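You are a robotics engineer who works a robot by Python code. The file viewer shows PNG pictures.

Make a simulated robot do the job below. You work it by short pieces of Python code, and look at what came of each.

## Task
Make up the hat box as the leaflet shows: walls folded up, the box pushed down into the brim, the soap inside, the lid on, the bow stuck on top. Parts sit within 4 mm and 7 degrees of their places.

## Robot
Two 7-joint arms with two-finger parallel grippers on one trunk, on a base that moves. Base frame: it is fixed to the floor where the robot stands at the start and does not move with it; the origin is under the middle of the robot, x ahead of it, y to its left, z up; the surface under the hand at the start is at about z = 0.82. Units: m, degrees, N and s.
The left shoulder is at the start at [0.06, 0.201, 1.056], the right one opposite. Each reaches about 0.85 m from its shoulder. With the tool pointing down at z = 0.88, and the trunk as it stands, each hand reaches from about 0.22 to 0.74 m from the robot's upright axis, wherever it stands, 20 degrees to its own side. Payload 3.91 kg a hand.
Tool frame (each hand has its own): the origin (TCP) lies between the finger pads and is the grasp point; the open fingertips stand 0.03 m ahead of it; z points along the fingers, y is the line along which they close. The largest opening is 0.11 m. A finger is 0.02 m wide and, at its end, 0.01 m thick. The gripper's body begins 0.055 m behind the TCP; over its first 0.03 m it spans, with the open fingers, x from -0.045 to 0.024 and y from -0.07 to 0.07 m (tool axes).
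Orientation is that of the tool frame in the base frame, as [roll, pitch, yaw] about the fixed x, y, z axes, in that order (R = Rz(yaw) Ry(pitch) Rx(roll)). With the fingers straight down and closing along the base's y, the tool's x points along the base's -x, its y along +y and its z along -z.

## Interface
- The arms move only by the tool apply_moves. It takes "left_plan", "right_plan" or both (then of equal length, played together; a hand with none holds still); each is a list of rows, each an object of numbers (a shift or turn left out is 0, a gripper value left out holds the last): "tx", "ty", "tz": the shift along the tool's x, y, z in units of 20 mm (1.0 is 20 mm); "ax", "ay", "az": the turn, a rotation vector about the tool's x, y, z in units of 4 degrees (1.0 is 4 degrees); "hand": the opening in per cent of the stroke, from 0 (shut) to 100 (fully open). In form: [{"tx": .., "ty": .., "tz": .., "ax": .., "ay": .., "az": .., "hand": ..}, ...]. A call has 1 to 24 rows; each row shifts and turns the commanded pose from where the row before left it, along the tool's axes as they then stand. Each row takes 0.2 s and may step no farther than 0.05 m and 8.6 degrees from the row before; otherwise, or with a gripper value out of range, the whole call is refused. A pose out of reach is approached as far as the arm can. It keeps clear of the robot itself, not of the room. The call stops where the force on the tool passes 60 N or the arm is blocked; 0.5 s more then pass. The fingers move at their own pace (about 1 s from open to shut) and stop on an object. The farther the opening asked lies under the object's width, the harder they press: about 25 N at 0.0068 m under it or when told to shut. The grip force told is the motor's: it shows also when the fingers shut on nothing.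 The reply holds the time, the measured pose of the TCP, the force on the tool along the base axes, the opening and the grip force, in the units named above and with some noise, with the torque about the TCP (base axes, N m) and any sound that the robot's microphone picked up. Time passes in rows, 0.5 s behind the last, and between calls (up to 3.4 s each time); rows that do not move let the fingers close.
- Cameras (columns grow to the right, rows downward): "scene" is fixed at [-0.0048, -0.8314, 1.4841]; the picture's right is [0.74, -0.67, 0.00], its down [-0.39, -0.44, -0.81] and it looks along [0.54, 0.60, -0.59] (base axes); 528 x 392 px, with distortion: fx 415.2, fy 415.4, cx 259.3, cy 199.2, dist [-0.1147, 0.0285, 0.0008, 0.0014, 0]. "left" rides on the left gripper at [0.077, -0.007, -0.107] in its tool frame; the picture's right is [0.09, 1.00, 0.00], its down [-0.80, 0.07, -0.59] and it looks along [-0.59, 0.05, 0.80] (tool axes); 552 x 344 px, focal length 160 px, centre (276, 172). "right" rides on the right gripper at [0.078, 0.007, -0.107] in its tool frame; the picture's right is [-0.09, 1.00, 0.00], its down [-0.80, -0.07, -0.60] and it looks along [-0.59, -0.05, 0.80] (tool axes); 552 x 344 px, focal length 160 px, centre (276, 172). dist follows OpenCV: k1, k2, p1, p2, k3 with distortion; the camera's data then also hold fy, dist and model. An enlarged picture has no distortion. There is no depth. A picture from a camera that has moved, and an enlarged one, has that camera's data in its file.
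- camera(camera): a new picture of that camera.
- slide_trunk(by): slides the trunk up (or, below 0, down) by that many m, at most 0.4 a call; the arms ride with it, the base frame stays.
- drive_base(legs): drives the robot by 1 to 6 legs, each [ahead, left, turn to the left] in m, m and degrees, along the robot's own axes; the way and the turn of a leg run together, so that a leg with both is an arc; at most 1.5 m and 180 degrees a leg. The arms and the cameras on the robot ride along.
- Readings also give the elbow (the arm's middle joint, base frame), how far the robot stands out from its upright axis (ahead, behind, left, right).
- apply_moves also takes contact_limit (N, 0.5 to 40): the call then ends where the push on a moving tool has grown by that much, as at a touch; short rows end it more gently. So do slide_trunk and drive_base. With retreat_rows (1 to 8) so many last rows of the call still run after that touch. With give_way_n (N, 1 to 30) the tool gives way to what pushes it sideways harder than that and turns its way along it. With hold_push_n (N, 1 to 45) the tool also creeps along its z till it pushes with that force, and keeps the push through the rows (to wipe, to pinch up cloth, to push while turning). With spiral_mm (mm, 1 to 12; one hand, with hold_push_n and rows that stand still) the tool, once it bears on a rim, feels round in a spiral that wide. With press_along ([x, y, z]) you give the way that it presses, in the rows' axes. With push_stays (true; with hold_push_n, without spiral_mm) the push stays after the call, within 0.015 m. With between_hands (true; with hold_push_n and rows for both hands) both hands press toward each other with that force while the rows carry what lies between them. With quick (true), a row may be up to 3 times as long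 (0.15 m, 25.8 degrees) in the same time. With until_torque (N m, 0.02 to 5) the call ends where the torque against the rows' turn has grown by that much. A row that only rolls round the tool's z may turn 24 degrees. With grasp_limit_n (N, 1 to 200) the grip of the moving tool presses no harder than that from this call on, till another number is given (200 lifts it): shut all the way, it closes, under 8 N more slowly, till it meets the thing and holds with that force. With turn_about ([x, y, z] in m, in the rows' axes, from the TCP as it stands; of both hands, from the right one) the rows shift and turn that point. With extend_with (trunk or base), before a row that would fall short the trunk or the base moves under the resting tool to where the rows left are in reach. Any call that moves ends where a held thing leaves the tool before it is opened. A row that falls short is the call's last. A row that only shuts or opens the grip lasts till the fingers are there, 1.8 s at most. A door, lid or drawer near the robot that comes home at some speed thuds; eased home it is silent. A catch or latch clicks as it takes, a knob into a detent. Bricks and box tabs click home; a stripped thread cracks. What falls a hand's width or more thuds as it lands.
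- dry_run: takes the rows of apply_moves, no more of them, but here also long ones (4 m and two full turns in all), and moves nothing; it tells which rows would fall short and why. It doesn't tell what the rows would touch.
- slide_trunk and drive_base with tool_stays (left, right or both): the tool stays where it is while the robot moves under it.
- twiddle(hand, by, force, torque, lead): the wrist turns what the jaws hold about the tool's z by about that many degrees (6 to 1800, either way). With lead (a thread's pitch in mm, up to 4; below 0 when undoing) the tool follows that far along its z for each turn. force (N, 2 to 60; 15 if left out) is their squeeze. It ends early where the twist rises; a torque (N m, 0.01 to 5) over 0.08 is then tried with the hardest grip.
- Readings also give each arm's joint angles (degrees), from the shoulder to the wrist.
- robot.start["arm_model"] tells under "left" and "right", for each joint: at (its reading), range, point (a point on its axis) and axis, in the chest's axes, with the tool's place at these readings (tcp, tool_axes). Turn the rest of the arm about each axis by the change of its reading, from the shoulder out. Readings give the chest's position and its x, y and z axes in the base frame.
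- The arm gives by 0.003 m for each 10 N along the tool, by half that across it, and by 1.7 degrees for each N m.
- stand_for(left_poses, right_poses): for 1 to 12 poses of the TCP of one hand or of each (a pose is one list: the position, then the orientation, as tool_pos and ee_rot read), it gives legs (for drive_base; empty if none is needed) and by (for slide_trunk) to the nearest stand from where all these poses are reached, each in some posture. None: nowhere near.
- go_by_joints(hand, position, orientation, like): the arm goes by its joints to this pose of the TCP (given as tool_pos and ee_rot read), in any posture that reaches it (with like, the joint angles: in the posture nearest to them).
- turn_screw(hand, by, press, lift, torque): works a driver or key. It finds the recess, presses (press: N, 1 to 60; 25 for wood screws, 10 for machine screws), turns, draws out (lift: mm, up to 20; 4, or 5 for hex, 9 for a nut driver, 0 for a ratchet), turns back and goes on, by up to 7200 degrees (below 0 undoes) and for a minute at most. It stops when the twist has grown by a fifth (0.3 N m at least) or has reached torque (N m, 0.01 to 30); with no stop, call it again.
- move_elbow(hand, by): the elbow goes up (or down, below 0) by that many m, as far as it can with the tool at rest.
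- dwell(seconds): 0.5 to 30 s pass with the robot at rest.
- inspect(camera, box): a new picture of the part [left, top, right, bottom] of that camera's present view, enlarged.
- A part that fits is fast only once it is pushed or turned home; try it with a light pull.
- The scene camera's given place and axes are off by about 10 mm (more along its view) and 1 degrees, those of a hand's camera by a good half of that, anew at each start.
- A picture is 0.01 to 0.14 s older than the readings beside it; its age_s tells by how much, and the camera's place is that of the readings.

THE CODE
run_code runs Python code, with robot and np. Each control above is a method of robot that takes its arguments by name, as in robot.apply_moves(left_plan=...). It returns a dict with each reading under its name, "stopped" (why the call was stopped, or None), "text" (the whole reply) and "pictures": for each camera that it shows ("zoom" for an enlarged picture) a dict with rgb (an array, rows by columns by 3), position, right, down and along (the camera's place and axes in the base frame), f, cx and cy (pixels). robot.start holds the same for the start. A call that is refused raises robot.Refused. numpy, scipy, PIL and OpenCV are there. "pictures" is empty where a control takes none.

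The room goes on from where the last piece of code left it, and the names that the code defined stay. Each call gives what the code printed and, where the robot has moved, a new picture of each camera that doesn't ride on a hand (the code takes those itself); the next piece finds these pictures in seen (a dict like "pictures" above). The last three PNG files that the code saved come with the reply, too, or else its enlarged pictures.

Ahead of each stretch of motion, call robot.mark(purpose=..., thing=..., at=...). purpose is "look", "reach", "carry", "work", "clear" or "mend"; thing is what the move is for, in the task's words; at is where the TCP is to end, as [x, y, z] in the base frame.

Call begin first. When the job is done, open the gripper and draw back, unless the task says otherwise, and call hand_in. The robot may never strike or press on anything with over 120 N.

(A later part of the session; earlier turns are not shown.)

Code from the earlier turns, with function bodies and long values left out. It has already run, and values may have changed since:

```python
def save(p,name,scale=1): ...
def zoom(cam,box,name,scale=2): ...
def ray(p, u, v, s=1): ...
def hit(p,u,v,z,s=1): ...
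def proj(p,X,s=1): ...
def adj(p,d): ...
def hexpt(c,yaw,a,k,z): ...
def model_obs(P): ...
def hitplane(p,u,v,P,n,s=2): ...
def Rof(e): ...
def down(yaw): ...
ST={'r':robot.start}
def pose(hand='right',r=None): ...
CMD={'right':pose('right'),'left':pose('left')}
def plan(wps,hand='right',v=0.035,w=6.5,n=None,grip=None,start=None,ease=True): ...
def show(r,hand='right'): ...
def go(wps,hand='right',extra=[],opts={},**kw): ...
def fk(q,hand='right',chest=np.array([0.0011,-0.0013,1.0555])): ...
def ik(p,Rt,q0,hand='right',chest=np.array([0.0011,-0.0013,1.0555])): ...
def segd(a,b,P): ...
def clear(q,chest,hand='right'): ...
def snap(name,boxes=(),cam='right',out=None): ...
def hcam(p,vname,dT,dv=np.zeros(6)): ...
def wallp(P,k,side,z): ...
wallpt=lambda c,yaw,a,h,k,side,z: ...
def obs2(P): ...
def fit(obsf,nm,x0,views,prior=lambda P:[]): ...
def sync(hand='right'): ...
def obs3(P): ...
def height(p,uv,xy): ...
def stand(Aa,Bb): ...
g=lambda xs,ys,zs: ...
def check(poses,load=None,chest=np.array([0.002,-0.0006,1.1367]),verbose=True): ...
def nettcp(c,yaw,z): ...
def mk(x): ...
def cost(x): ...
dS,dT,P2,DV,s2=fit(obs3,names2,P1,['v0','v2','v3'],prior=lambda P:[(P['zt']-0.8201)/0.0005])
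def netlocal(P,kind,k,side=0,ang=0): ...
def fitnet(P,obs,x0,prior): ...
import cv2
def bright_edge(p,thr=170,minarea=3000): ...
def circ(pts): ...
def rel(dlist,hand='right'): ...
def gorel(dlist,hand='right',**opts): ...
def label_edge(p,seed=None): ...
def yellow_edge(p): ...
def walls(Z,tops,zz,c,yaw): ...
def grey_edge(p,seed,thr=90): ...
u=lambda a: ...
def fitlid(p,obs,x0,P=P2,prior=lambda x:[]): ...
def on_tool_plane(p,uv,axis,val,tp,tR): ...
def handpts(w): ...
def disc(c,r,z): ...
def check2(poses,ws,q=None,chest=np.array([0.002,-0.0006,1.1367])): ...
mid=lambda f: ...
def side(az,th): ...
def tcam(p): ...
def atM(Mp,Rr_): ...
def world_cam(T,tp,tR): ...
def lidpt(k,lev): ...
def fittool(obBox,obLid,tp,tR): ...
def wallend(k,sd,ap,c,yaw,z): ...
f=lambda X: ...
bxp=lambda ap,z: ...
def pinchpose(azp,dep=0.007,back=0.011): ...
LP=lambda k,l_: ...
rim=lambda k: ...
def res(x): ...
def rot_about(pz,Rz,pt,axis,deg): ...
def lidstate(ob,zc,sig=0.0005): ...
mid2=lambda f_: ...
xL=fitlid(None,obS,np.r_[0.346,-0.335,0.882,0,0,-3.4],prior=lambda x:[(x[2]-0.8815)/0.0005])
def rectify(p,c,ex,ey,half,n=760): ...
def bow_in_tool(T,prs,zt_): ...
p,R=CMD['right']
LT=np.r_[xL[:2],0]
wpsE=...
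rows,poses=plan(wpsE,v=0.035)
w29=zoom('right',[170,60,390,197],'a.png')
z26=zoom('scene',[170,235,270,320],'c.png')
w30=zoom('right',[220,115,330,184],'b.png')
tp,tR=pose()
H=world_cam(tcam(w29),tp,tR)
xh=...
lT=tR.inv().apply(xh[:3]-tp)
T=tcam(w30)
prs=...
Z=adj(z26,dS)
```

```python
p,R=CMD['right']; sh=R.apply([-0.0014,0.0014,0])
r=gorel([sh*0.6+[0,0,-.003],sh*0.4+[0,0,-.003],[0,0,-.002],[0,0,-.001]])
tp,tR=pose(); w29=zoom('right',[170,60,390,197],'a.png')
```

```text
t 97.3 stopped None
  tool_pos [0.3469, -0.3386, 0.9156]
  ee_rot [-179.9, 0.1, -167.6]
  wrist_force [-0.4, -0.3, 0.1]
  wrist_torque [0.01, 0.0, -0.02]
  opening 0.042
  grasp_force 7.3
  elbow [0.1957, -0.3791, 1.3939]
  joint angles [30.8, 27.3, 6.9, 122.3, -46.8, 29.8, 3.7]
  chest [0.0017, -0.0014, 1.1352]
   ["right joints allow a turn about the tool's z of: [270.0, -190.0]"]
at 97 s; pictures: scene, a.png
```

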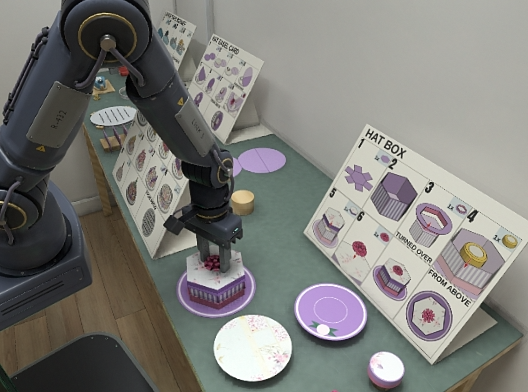

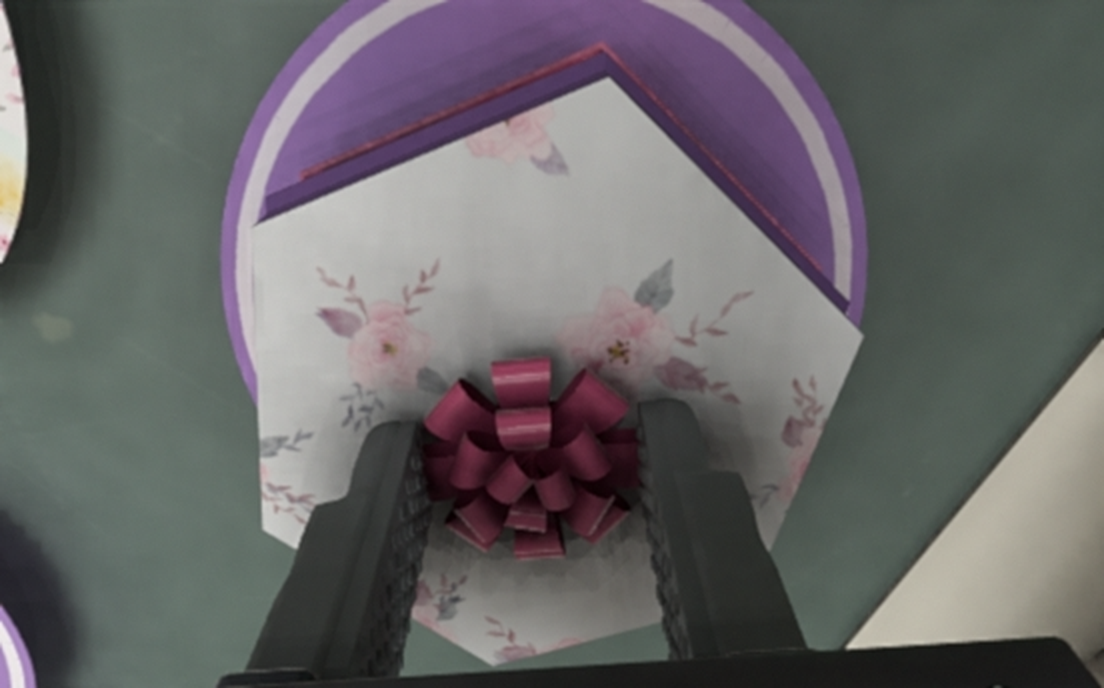

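```python
H=world_cam(tcam(w29),tp,tR)
xh=fitlid(None,[(H,4,0,(254,225)),(H,3,0,(609,77)),(H,2,0,(863,336)),(H,0,0,(495,665)),(H,5,0,(263,529))],np.r_[0.346,-0.335,0.882,0,0,-3.4],prior=lambda x:x[3:5]/0.3)
lT=tR.inv().apply(xh[:3]-tp); print('lid in tool',lT)
if np.linalg.norm(lT[:2]-[0,-0.0002])<0.0012:
    robot.mark(purpose='work',thing='press the bow onto the lid',at=[0.346,-0.3364,0.9135])
    r=robot.apply_moves(right_plan=[dict(tz=0.06),dict(tz=0.06)]+[dict()]*7,hold_push_n=6); ST['r']=r; show(r); print(r['text'])
    v=snap('v30'); w31=zoom('right',[220,115,330,184],'b.png'); z26=zoom('scene',[185,240,251,290],'c.png')
```

```text
[ 0.3457 -0.3377  0.8808  0.0864 -0.13   -2.968 ] rms 0.78
lid in tool [0.0011 0.0012 0.0348]
at 97 s; pictures: none, as the robot has not moved
```

```python
robot.mark(purpose='work',thing='press the bow onto the lid',at=[0.346,-0.3364,0.9135])
r=robot.apply_moves(right_plan=[dict(tx=0.04,ty=0.065,tz=0.02),dict(tz=0.04),dict(tz=0.05)]+[dict()]*8,hold_push_n=6); ST['r']=r; show(r); print([l_ for l_ in r['text'].split('\n') if 'mean' in l_ or 'sound' in l_])
v=snap('v30'); w31=zoom('right',[170,60,390,197],'a.png'); w32=zoom('right',[220,115,330,184],'b.png'); z26=zoom('scene',[185,240,251,290],'c.png')
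```

```text
t 99.7 stopped None
  tool_pos [0.3449, -0.3362, 0.9113]
  ee_rot [-179.7, 0.5, -167.7]
  wrist_force [0.5, -1.6, 8.2]
  wrist_torque [-0.01, -0.01, 0.0]
  opening 0.042
  grasp_force 7.4
  elbow [0.1961, -0.3772, 1.3928]
  joint angles [30.2, 27.8, 6.1, 122.5, -47.7, 28.9, 4.7]
  chest [0.0014, -0.0012, 1.1352]
   ["right joints allow a turn about the tool's z of: [270.0, -190.0]"]
['left_mean force: [-0.08, 0.0, -0.16]', 'right_mean force: [0.05, -1.52, 5.82]']
at 100 s; pictures: scene, a.png, b.png, c.png
```

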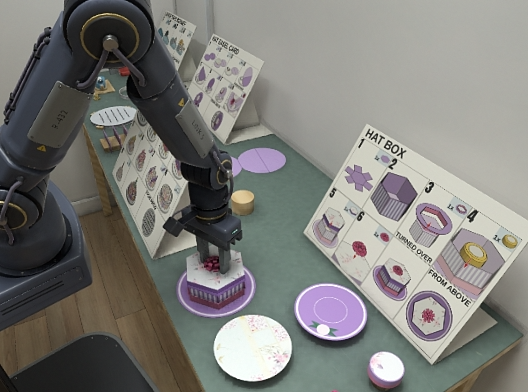

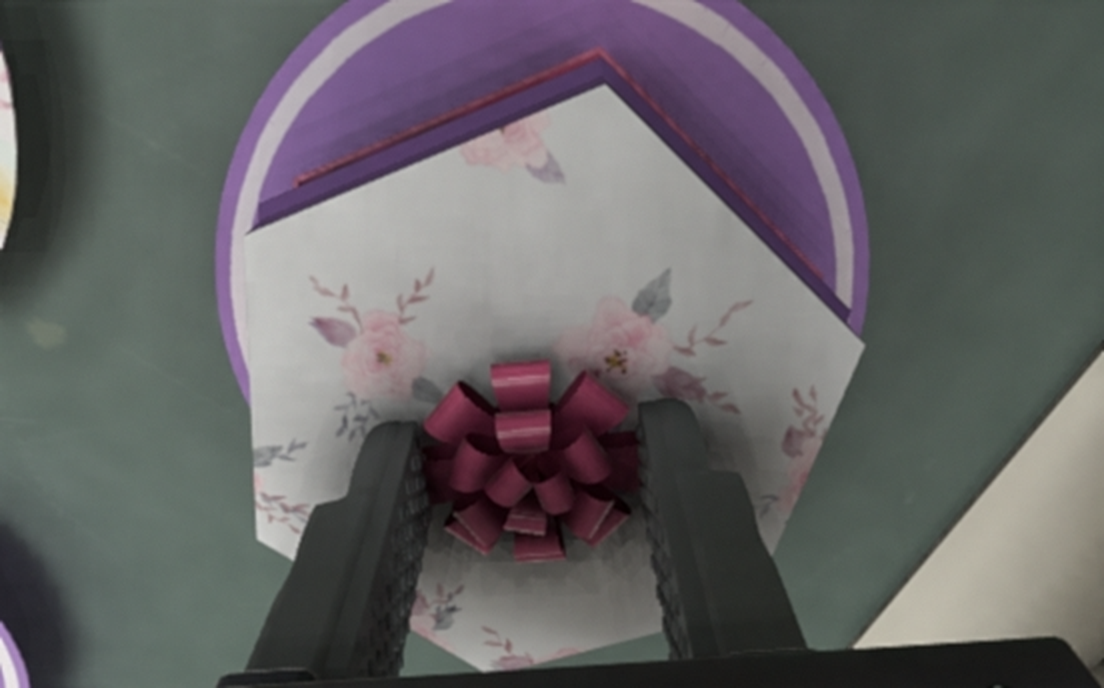

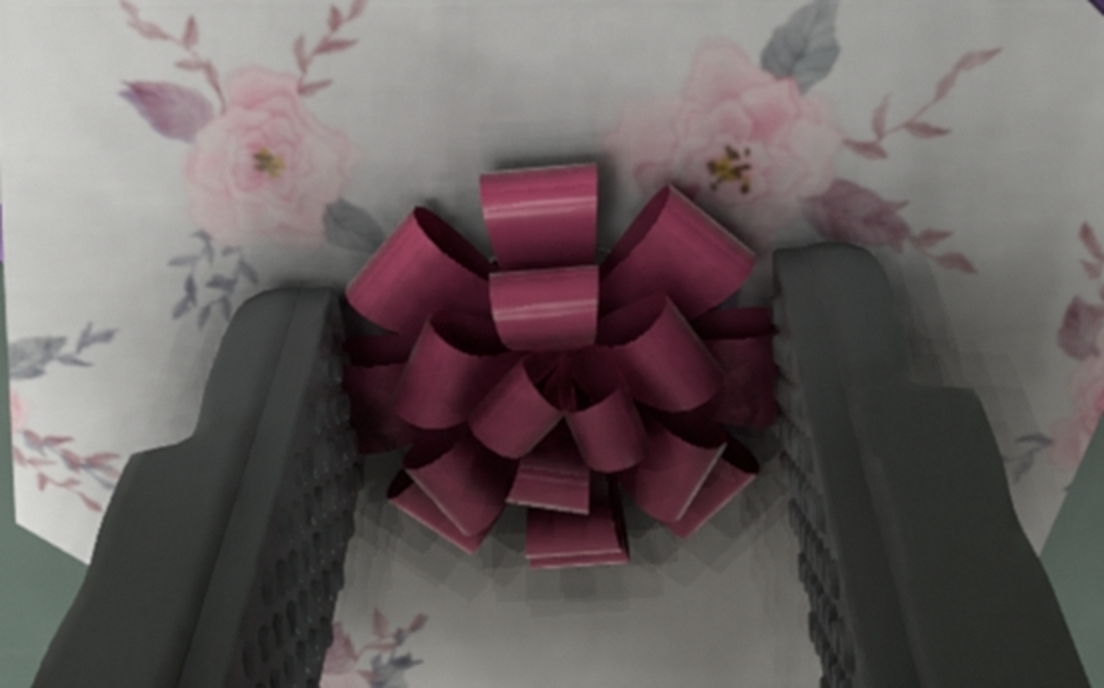

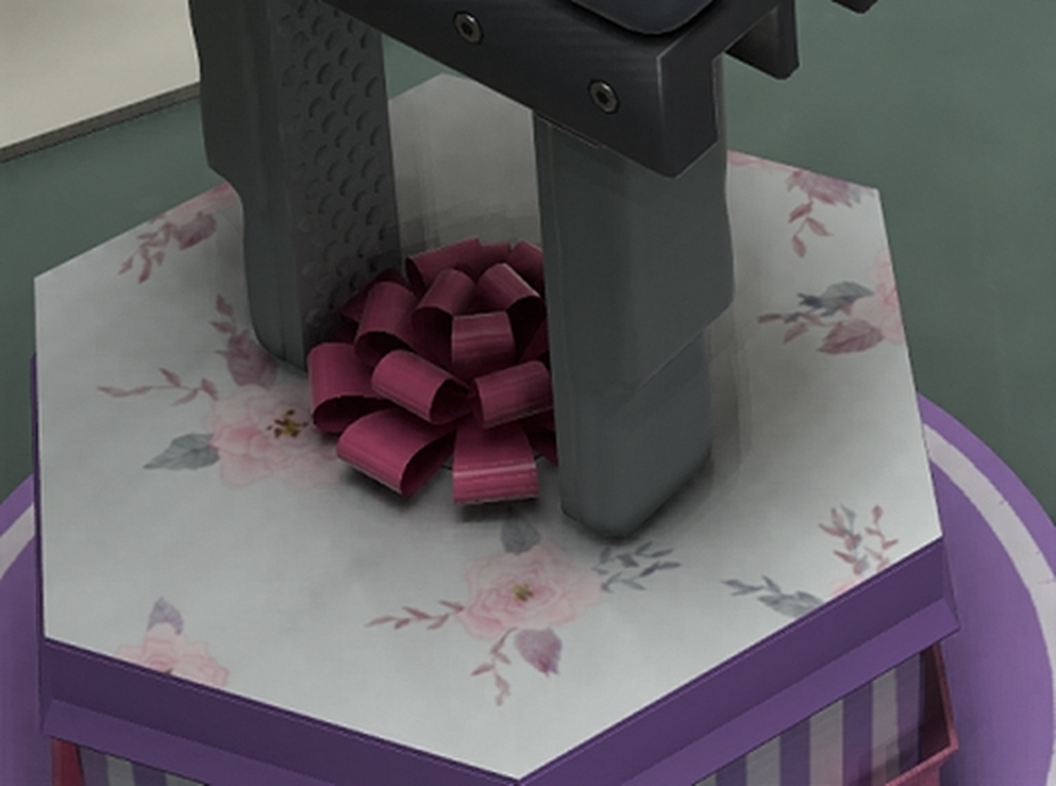

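```python
tp,tR=pose(); H=world_cam(tcam(w31),tp,tR)
xh=fitlid(None,[(H,4,0,(246,235)),(H,3,0,(605,84)),(H,2,0,(865,345)),(H,5,0,(257,540))],np.r_[0.346,-0.335,0.882,0,0,-3.4],prior=lambda x:x[3:5]/0.3); print('lid in tool',tR.inv().apply(xh[:3]-tp))
za0=robot.inspect(camera='scene',box=[178,240,266,306])['pictures']['zoom']
robot.mark(purpose='work',thing='bow (light pull to try the bond)',at=[0.346,-0.3364,0.914])
r=robot.apply_moves(right_plan=[dict(tz=-0.08),dict(tz=-0.08),dict(tz=-0.07),dict(),dict(),dict()]); ST['r']=r; show(r); print([l_ for l_ in r['text'].split('\n') if 'mean' in l_])
za1=zoom('scene',[178,240,266,306],'c.png'); w33=zoom('right',[170,60,390,197],'a.png')
def shift(a,b,box):
    x0,y0,x1,y1=box; ga=cv2.cvtColor(a['rgb'],cv2.COLOR_RGB2GRAY)[y0:y1,x0:x1].astype(np.float32); gb=cv2.cvtColor(b['rgb'],cv2.COLOR_RGB2GRAY)[y0:y1,x0:x1].astype(np.float32)
    W=np.eye(2,3,dtype=np.float32); cc,W=cv2.findTransformECC(ga,gb,W,cv2.MOTION_TRANSLATION); return W[:,2].round(2)
save(za0,'b.png',2)
print('lid edge',shift(za0,za1,(150,235,300,290)),'collar',shift(za0,za1,(150,335,300,390)),'finger',shift(za0,za1,(235,100,330,195)))
```

```text
[ 0.3446 -0.336   0.8798  0.0703 -0.4008 -2.9666] rms 0.86
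lid in tool [0.0005 0.0004 0.0315]
t 101.0 stopped None
  tool_pos [0.3444, -0.3351, 0.9142]
  ee_rot [-179.9, 0.2, -167.6]
  wrist_force [0.5, 0.3, 0.0]
  wrist_torque [0.02, 0.02, -0.02]
  opening 0.042
  grasp_force 7.5
  elbow [0.1944, -0.3808, 1.3922]
  joint angles [30.3, 27.4, 6.5, 122.8, -47.2, 29.3, 4.3]
  chest [0.0017, -0.0013, 1.1352]
   ["right joints allow a turn about the tool's z of: [270.0, -190.0]"]
['left_mean force: [-0.05, -0.03, -0.14]', 'right_mean force: [-0.17, -0.14, 0.0]']
lid edge [-0.64 -0.44] collar [ 0.1  -0.18] finger [-4.56 -4.19]
at 101 s; pictures: scene, c.png, a.png, b.png
```

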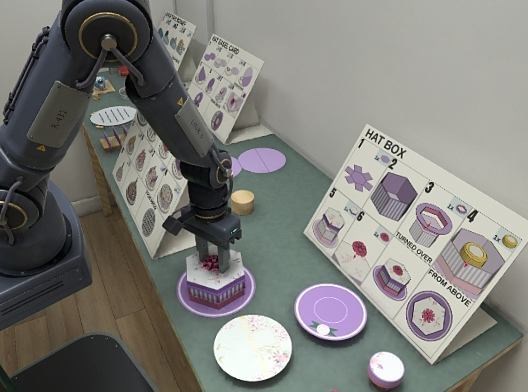

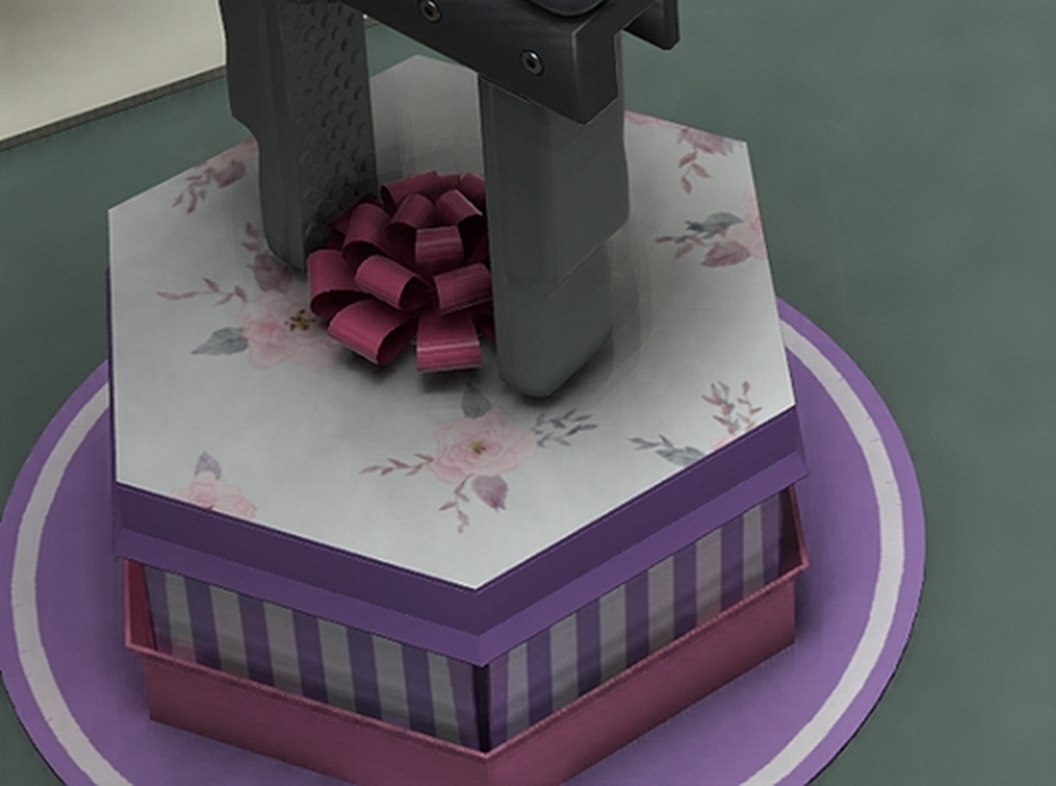

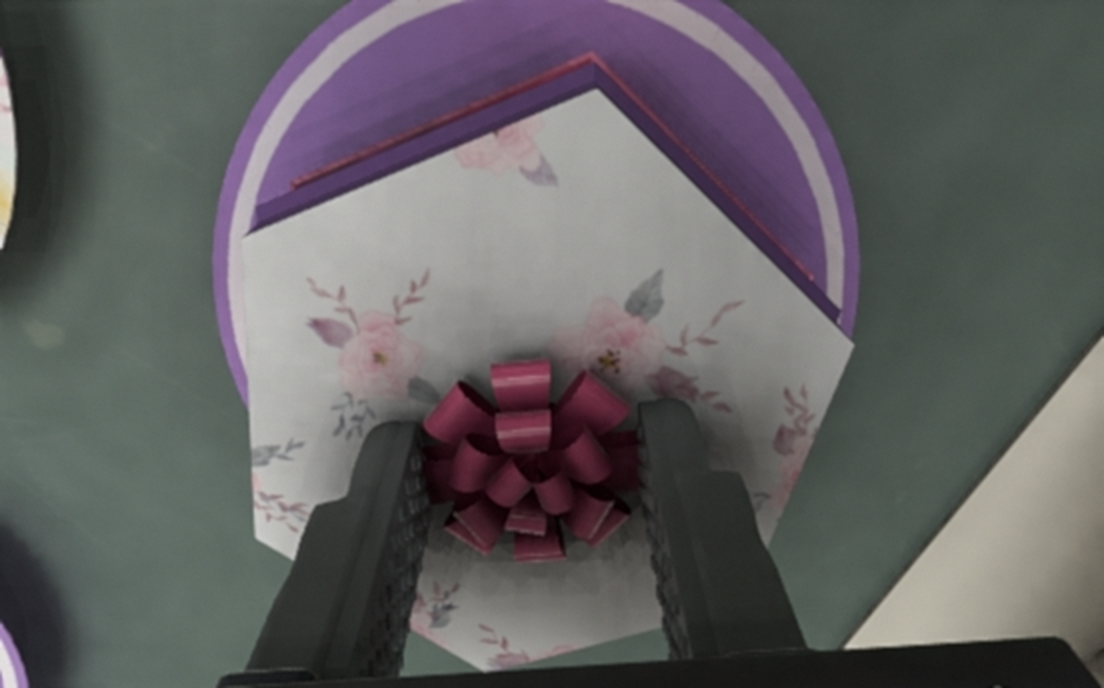

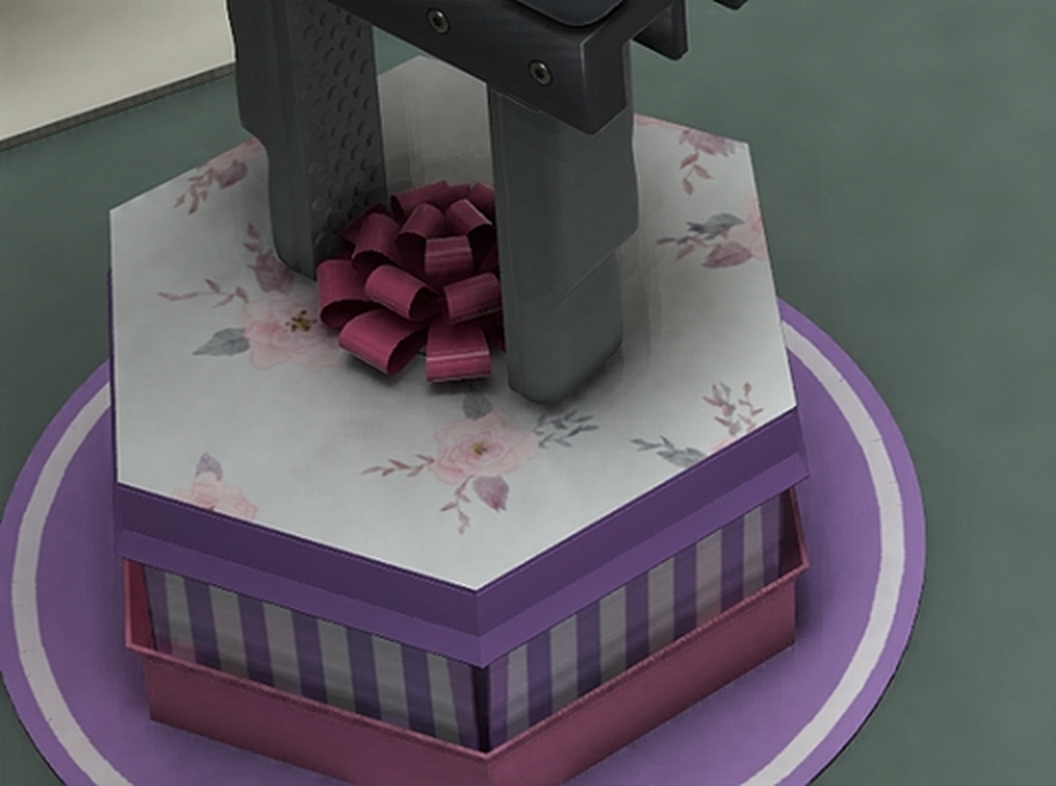

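```python
tp,tR=pose(); H=world_cam(tcam(w33),tp,tR)
xh=fitlid(None,[(H,4,0,(243,237)),(H,3,0,(597,88)),(H,2,0,(854,343)),(H,5,0,(255,538))],np.r_[0.346,-0.335,0.882,0,0,-3.4],prior=lambda x:x[3:5]/0.3); lT=tR.inv().apply(xh[:3]-tp); print('lid in tool',lT)
w34=zoom('right',[220,115,330,184],'b.png'); zb_=zoom('scene',[196,248,230,274],'c.png')
zc_=zoom('scene',[335,228,380,262],'a.png')
```

```text
[ 0.3448 -0.3358  0.8807 -0.0678 -0.2403 -2.8121] rms 0.54
lid in tool [-0.0001 -0.0007  0.0335]
at 101 s; pictures: b.png, c.png, a.png
```

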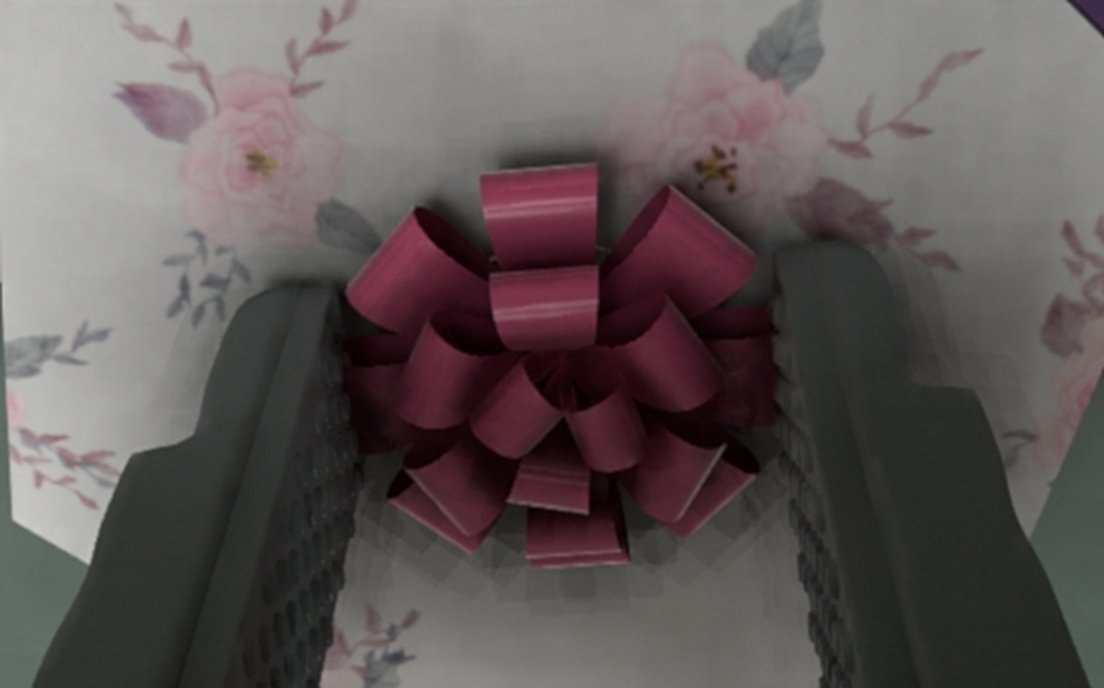

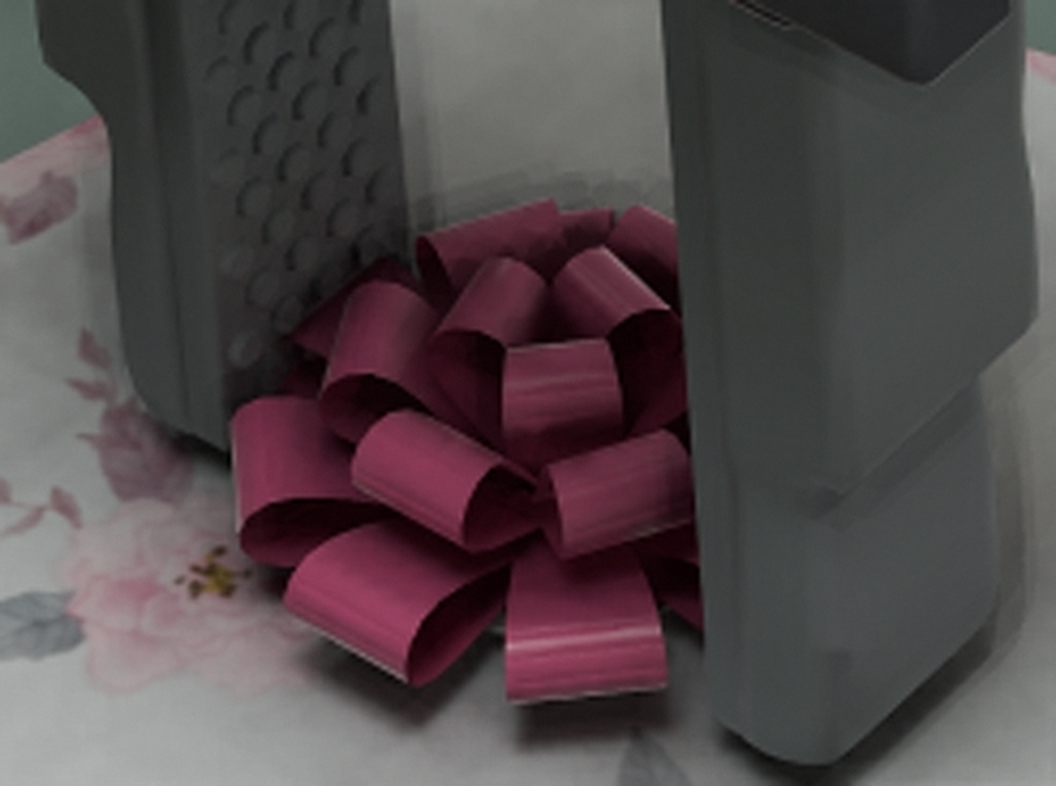

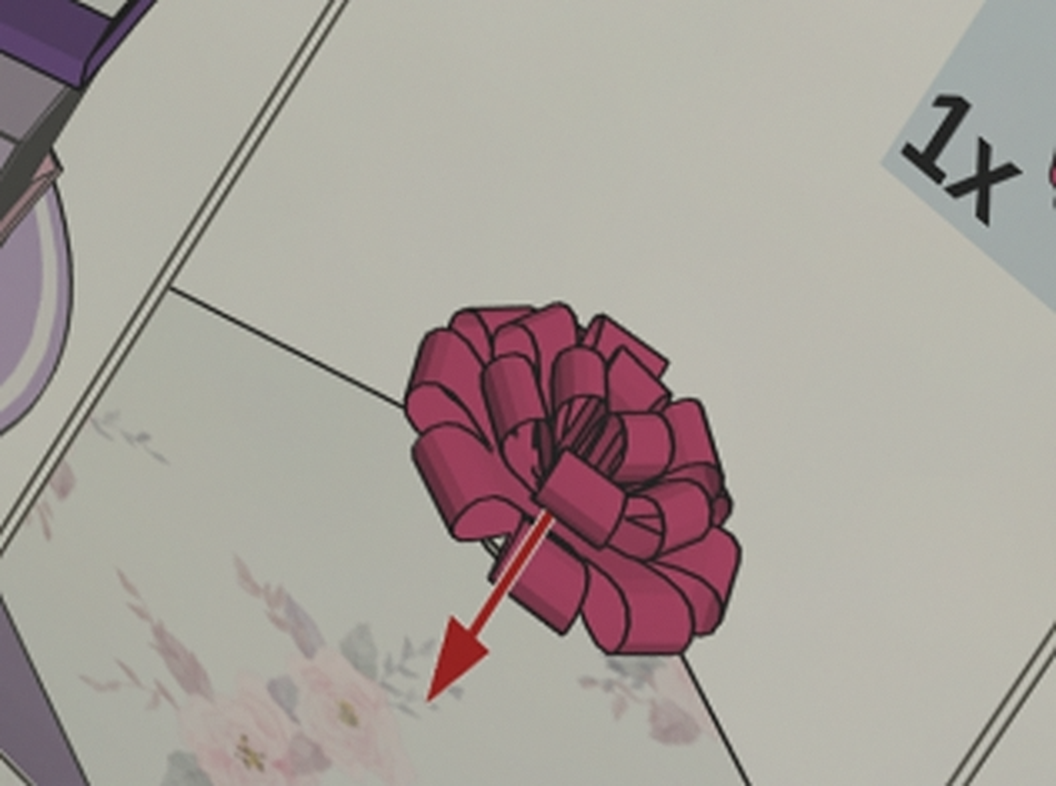

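```python
robot.mark(purpose='mend',thing='bow (did not stick; grip higher and press again)',at=[0.346,-0.3364,0.9145])
r=robot.apply_moves(right_plan=[dict(tz=0.1,ty=-0.015),dict(),dict(hand=44),dict(tz=-0.16),dict(),dict(hand=0),dict()],grasp_limit_n=22); ST['r']=r; show(r)
w35=zoom('right',[170,60,390,197],'a.png'); w36=zoom('right',[220,115,330,184],'b.png'); tp,tR=pose()
```

```text
t 104.1 stopped None
  tool_pos [0.3447, -0.3372, 0.9161]
  ee_rot [179.8, 0.0, -167.5]
  wrist_force [-0.3, -0.3, 0.3]
  wrist_torque [-0.01, 0.01, 0.0]
  opening 0.0415
  grasp_force 22.1
  elbow [0.1921, -0.3802, 1.3902]
  joint angles [31.0, 27.2, 7.1, 122.3, -46.0, 30.1, 2.9]
  chest [0.0017, -0.0013, 1.1351]
   ["right joints allow a turn about the tool's z of: [260.0, -190.0]"]
at 104 s; pictures: scene, a.png, b.png
```

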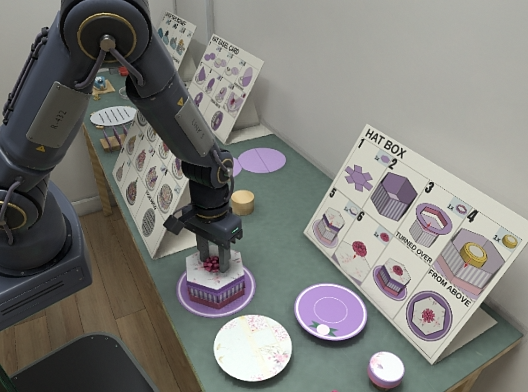

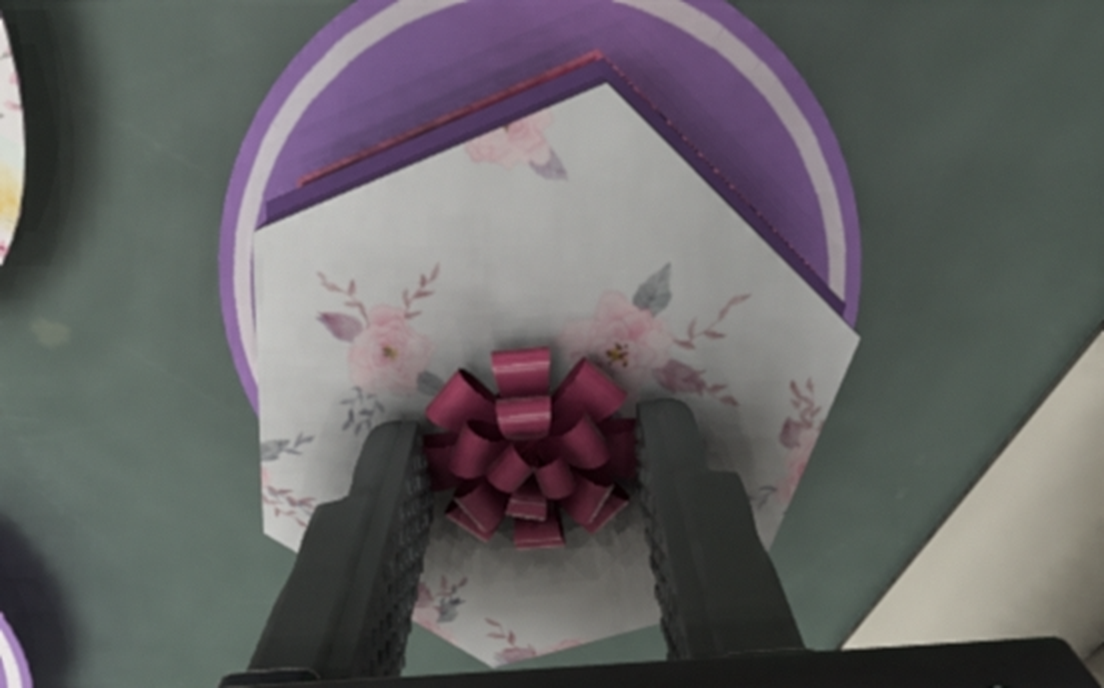

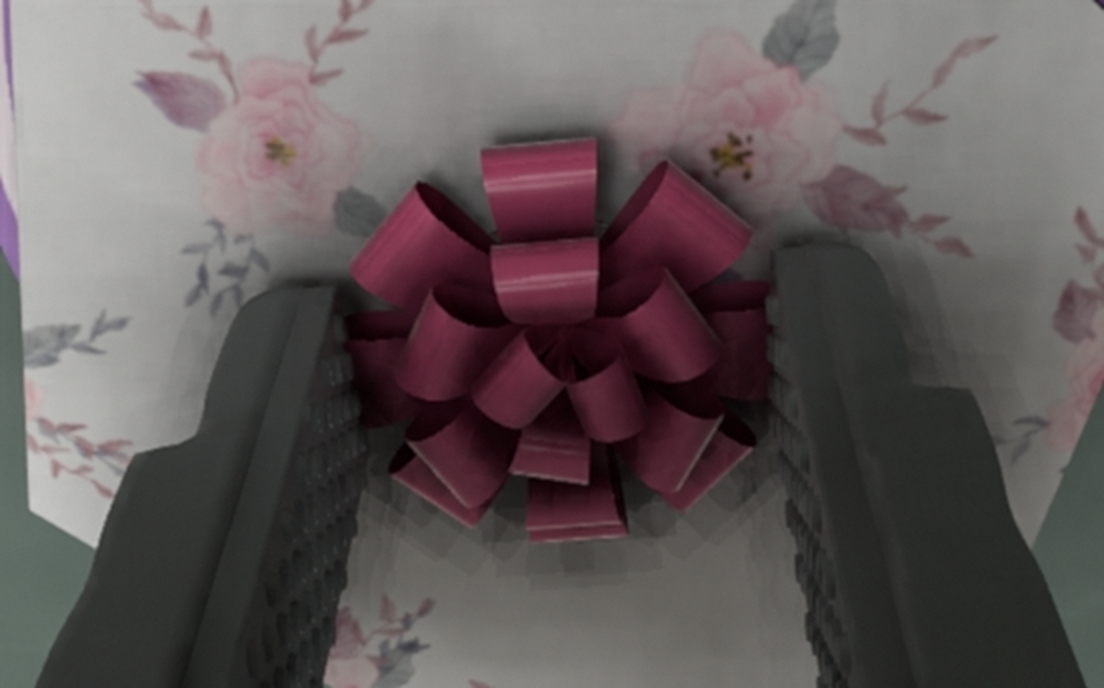

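```python
import inspect as _i
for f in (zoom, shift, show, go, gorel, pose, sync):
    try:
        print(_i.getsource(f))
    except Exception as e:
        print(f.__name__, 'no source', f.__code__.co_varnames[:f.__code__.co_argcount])
pA = zoom('scene',[178,240,266,306],'pre_a')
pB = zoom('right',[170,60,390,197],'pre_b')
print(ST['r']['text'][:1500])
```

```text
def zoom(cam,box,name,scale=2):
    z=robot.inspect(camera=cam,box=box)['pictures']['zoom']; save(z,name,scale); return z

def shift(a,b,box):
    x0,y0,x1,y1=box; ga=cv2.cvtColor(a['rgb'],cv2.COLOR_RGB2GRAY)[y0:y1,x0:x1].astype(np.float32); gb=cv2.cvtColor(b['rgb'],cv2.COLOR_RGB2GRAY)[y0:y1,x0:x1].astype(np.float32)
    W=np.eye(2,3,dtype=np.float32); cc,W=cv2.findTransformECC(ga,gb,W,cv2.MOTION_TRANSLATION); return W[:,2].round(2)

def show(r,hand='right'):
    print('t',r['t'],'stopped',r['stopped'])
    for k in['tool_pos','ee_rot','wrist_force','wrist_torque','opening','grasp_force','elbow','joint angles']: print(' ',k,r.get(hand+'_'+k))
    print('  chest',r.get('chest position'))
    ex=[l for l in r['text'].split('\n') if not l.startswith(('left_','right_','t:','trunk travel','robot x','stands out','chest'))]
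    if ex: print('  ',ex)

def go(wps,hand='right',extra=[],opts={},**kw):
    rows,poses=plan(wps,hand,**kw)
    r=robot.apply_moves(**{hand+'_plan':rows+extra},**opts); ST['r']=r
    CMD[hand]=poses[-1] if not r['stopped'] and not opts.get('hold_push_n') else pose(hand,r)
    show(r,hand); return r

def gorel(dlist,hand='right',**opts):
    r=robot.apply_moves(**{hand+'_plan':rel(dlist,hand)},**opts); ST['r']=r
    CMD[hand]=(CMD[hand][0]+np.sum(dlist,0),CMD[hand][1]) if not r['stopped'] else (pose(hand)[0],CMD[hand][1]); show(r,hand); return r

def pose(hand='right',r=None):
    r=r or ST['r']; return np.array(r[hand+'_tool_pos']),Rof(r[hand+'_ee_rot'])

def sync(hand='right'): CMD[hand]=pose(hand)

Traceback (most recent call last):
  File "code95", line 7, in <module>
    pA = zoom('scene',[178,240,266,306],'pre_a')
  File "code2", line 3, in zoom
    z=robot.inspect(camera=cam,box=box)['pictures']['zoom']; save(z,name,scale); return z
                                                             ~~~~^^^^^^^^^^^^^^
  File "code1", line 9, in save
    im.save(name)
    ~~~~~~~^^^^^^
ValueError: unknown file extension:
at 104 s; pictures: 262_zoom.png
```

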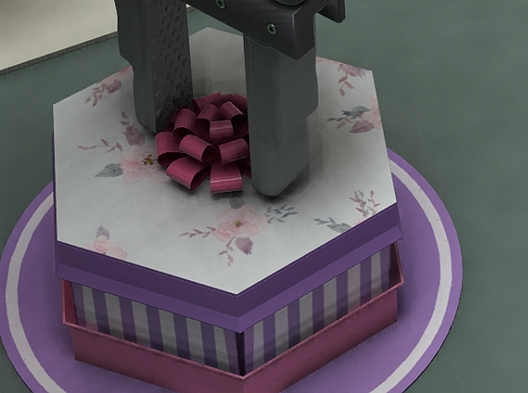

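```python
pA = zoom('scene',[178,240,266,306],'pre_a.png')
pB = zoom('right',[170,60,390,197],'pre_b.png')
print(ST['r']['text'][:1500])
print(xL)
```

```text
t: 104.1
left_tool_pos: [0.3771, 0.006, 1.2039]
left_ee_rot: [179.9, -0.2, 180.0]
left_wrist_force: [0.0, -0.8, 0.1]
left_mean force: [0.04, -0.02, 0.12]
left_wrist_torque: [0.03, 0.0, -0.01]
left_opening: 0.1102
left_grasp_force: 0.0
left_joint angles: [-41.7, 23.1, -0.5, 89.7, -14.9, 81.1, 45.3]
left_elbow: [0.1594, 0.2229, 1.4572]
right_tool_pos: [0.3447, -0.3372, 0.9161]
right_ee_rot: [179.8, 0.0, -167.5]
right_wrist_force: [-0.3, -0.3, 0.3]
right_mean force: [0.09, 0.04, 0.55]
right_wrist_torque: [-0.01, 0.01, 0.0]
right_opening: 0.0415
right_grasp_force: 22.1
right_joint angles: [31.0, 27.2, 7.1, 122.3, -46.0, 30.1, 2.9]
right_elbow: [0.1921, -0.3802, 1.3902]
right joints allow a turn about the tool's z of: [260.0, -190.0]
trunk travel left (down, up): [-0.58, 0.01]
robot x, y, heading: [-0.0005, -0.0005, 0.1]
stands out: [0.431, 0.287, 0.298, 0.451]
chest position: [0.0017, -0.0013, 1.1351]
chest axes: [[1.0, 0.0, -0.0015], [0.0, 1.0, 0.0008], [0.0015, -0.0008, 1.0]]
[ 0.346  -0.3364  0.8819  0.1818  0.2462 -2.8912]
at 104 s; pictures: pre_a.png, pre_b.png
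```

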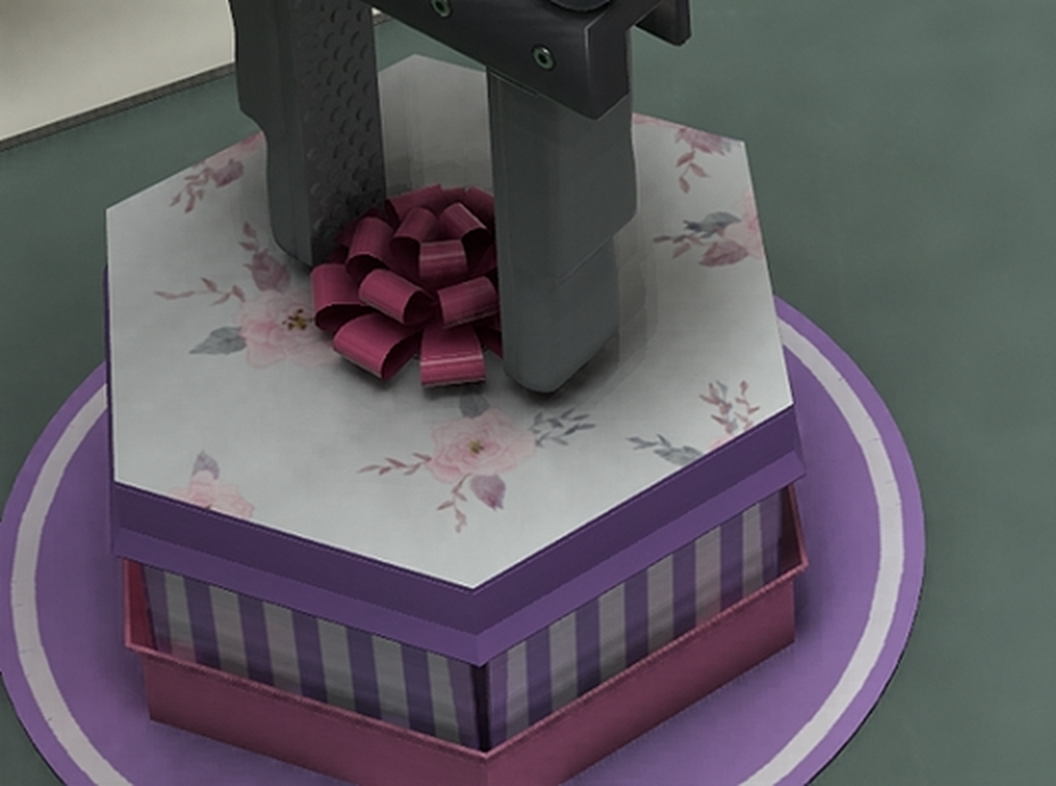

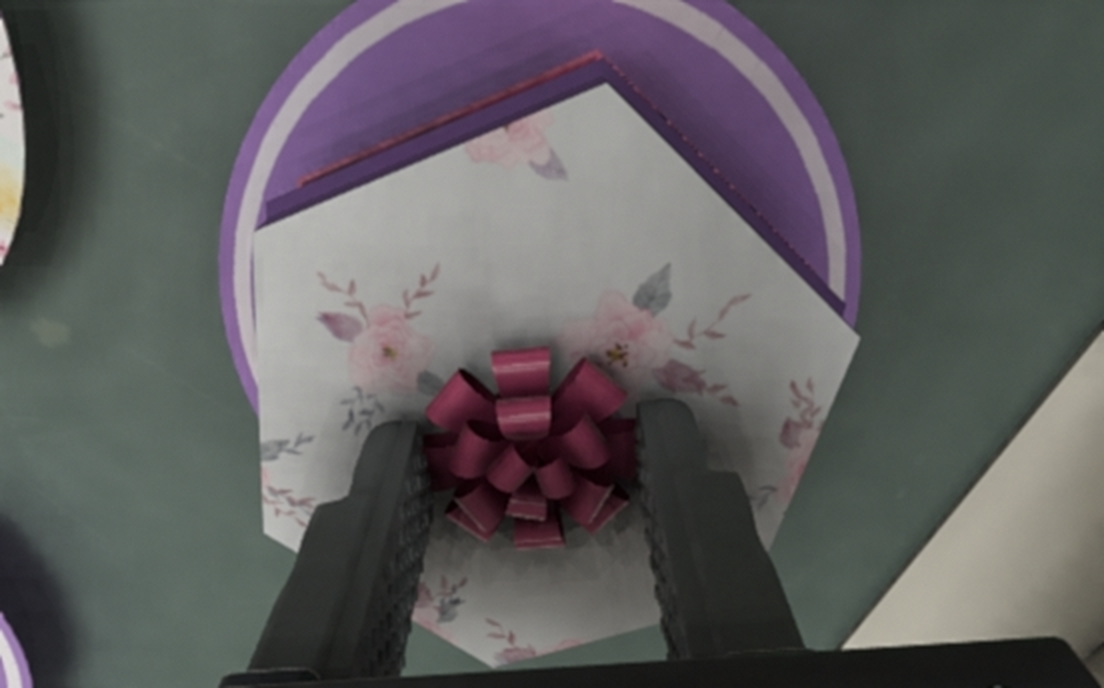

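```python
T=tcam(pB)
print({k:pB[k] for k in ('f','cx','cy')}, pB['rgb'].shape)
W=world_cam(T,tp,tR)
obs=[(W,4,0,np.array((255,231.))),(W,3,0,np.array((607,82.))),(W,2,0,np.array((860,338.))),(W,5,0,np.array((264,533.))),(W,0,0,np.array((497,668.)))]
x=fitlid(None,obs,xL.copy(),prior=lambda x:[x[3]*3,x[4]*3])
print('lid centre in tool', tR.inv().apply(x[:3]-tp).round(4))
pC=zoom('right',[240,120,290,180],'pre_c.png')
```

```text
{'f': 401.4, 'cx': 266.0, 'cy': 281.1} (344, 552, 3)
[ 0.3442 -0.3361  0.881   0.1123 -0.2864 -2.6361] rms 1.04
lid centre in tool [0.0002 0.0011 0.0351]
at 104 s; pictures: pre_c.png
```

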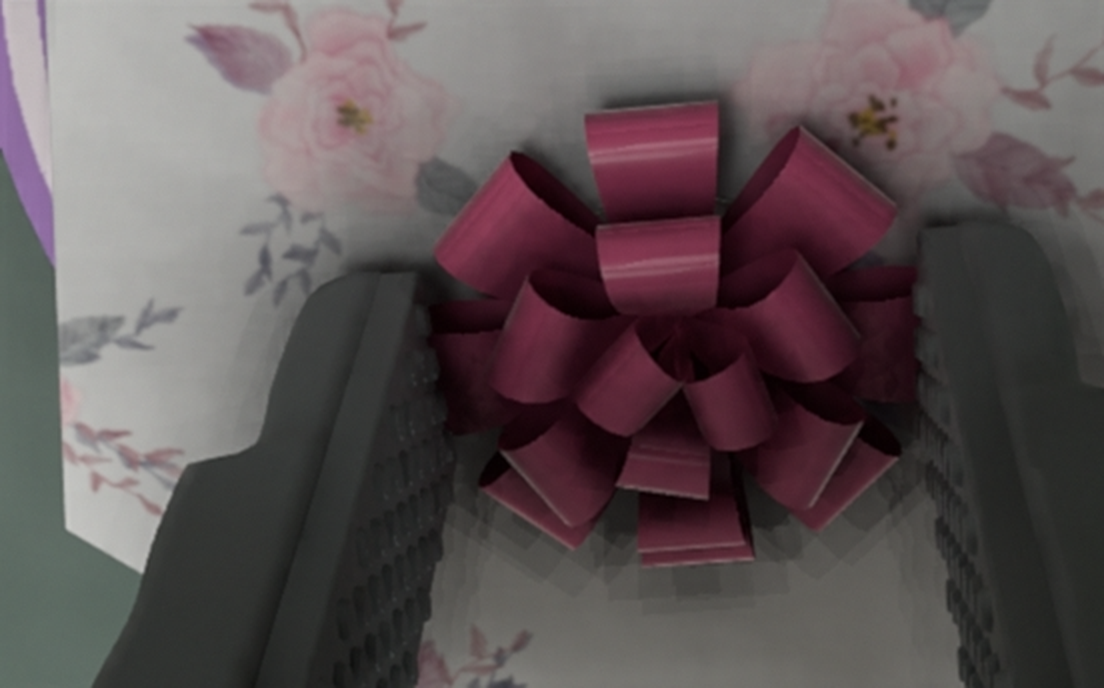

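```python
Tc=tcam(pC)
prs=[[(586,115),(717,101)],[(641,566),(752,559)],[(436,258),(513,152)],[(799,128),(895,212)],[(481,485),(575,548)],[(815,530),(899,452)]]
for z_ in (0.026,0.028,0.030,0.032): bow_in_tool(Tc,prs,z_)
print('centre knot', [hitplane(Tc,680,335,np.array([0,0,z_]),np.array([0,0,1.])).round(4) for z_ in (0.028,0.031,0.034)])
```

```text
0.026 [ 0.0021 -0.      0.026 ] 0.0219 [   1. -179.  -45.   45. -136.  136.]
0.028 [ 0.001  -0.0001  0.028 ] 0.0222 [   1. -179.  -45.   45. -136.  136.]
0.03 [-0.0001 -0.0003  0.03  ] 0.0225 [   1. -179.  -45.   45. -136.  136.]
0.032 [-0.0012 -0.0004  0.032 ] 0.0228 [   1. -179.  -45.   45. -136.  136.]
centre knot [array([0.003 , 0.0004, 0.028 ]), array([0.0013, 0.0002, 0.031 ]), array([-0.0003,  0.    ,  0.034 ])]
at 104 s; pictures: none, as the robot has not moved
```

```python
robot.mark(purpose='work',thing='bow',at=[0.3449,-0.3362,0.9155])
r=robot.apply_moves(right_plan=[dict(ty=0.05)]+[dict()]*15, hold_push_n=15); ST['r']=r; show(r); print(r.get('right_mean force'))
sync()
pA2 = zoom('scene',[178,240,266,306],'pr_a.png')
pB2 = zoom('right',[170,60,390,197],'pr_b.png')
```

```text
t 107.5 stopped None
  tool_pos [0.3458, -0.335, 0.9158]
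  ee_rot [-179.9, 0.1, -167.7]
  wrist_force [-0.9, -1.1, 13.2]
  wrist_torque [-0.07, 0.06, -0.06]
  opening 0.0415
  grasp_force 22.3
  elbow [0.1929, -0.378, 1.391]
  joint angles [30.3, 27.5, 6.6, 122.3, -46.7, 29.8, 4.0]
  chest [0.0012, -0.0003, 1.1363]
   ["right joints allow a turn about the tool's z of: [270.0, -190.0]"]
[-2.38, -3.03, 14.77]
at 108 s; pictures: scene, pr_a.png, pr_b.png
```

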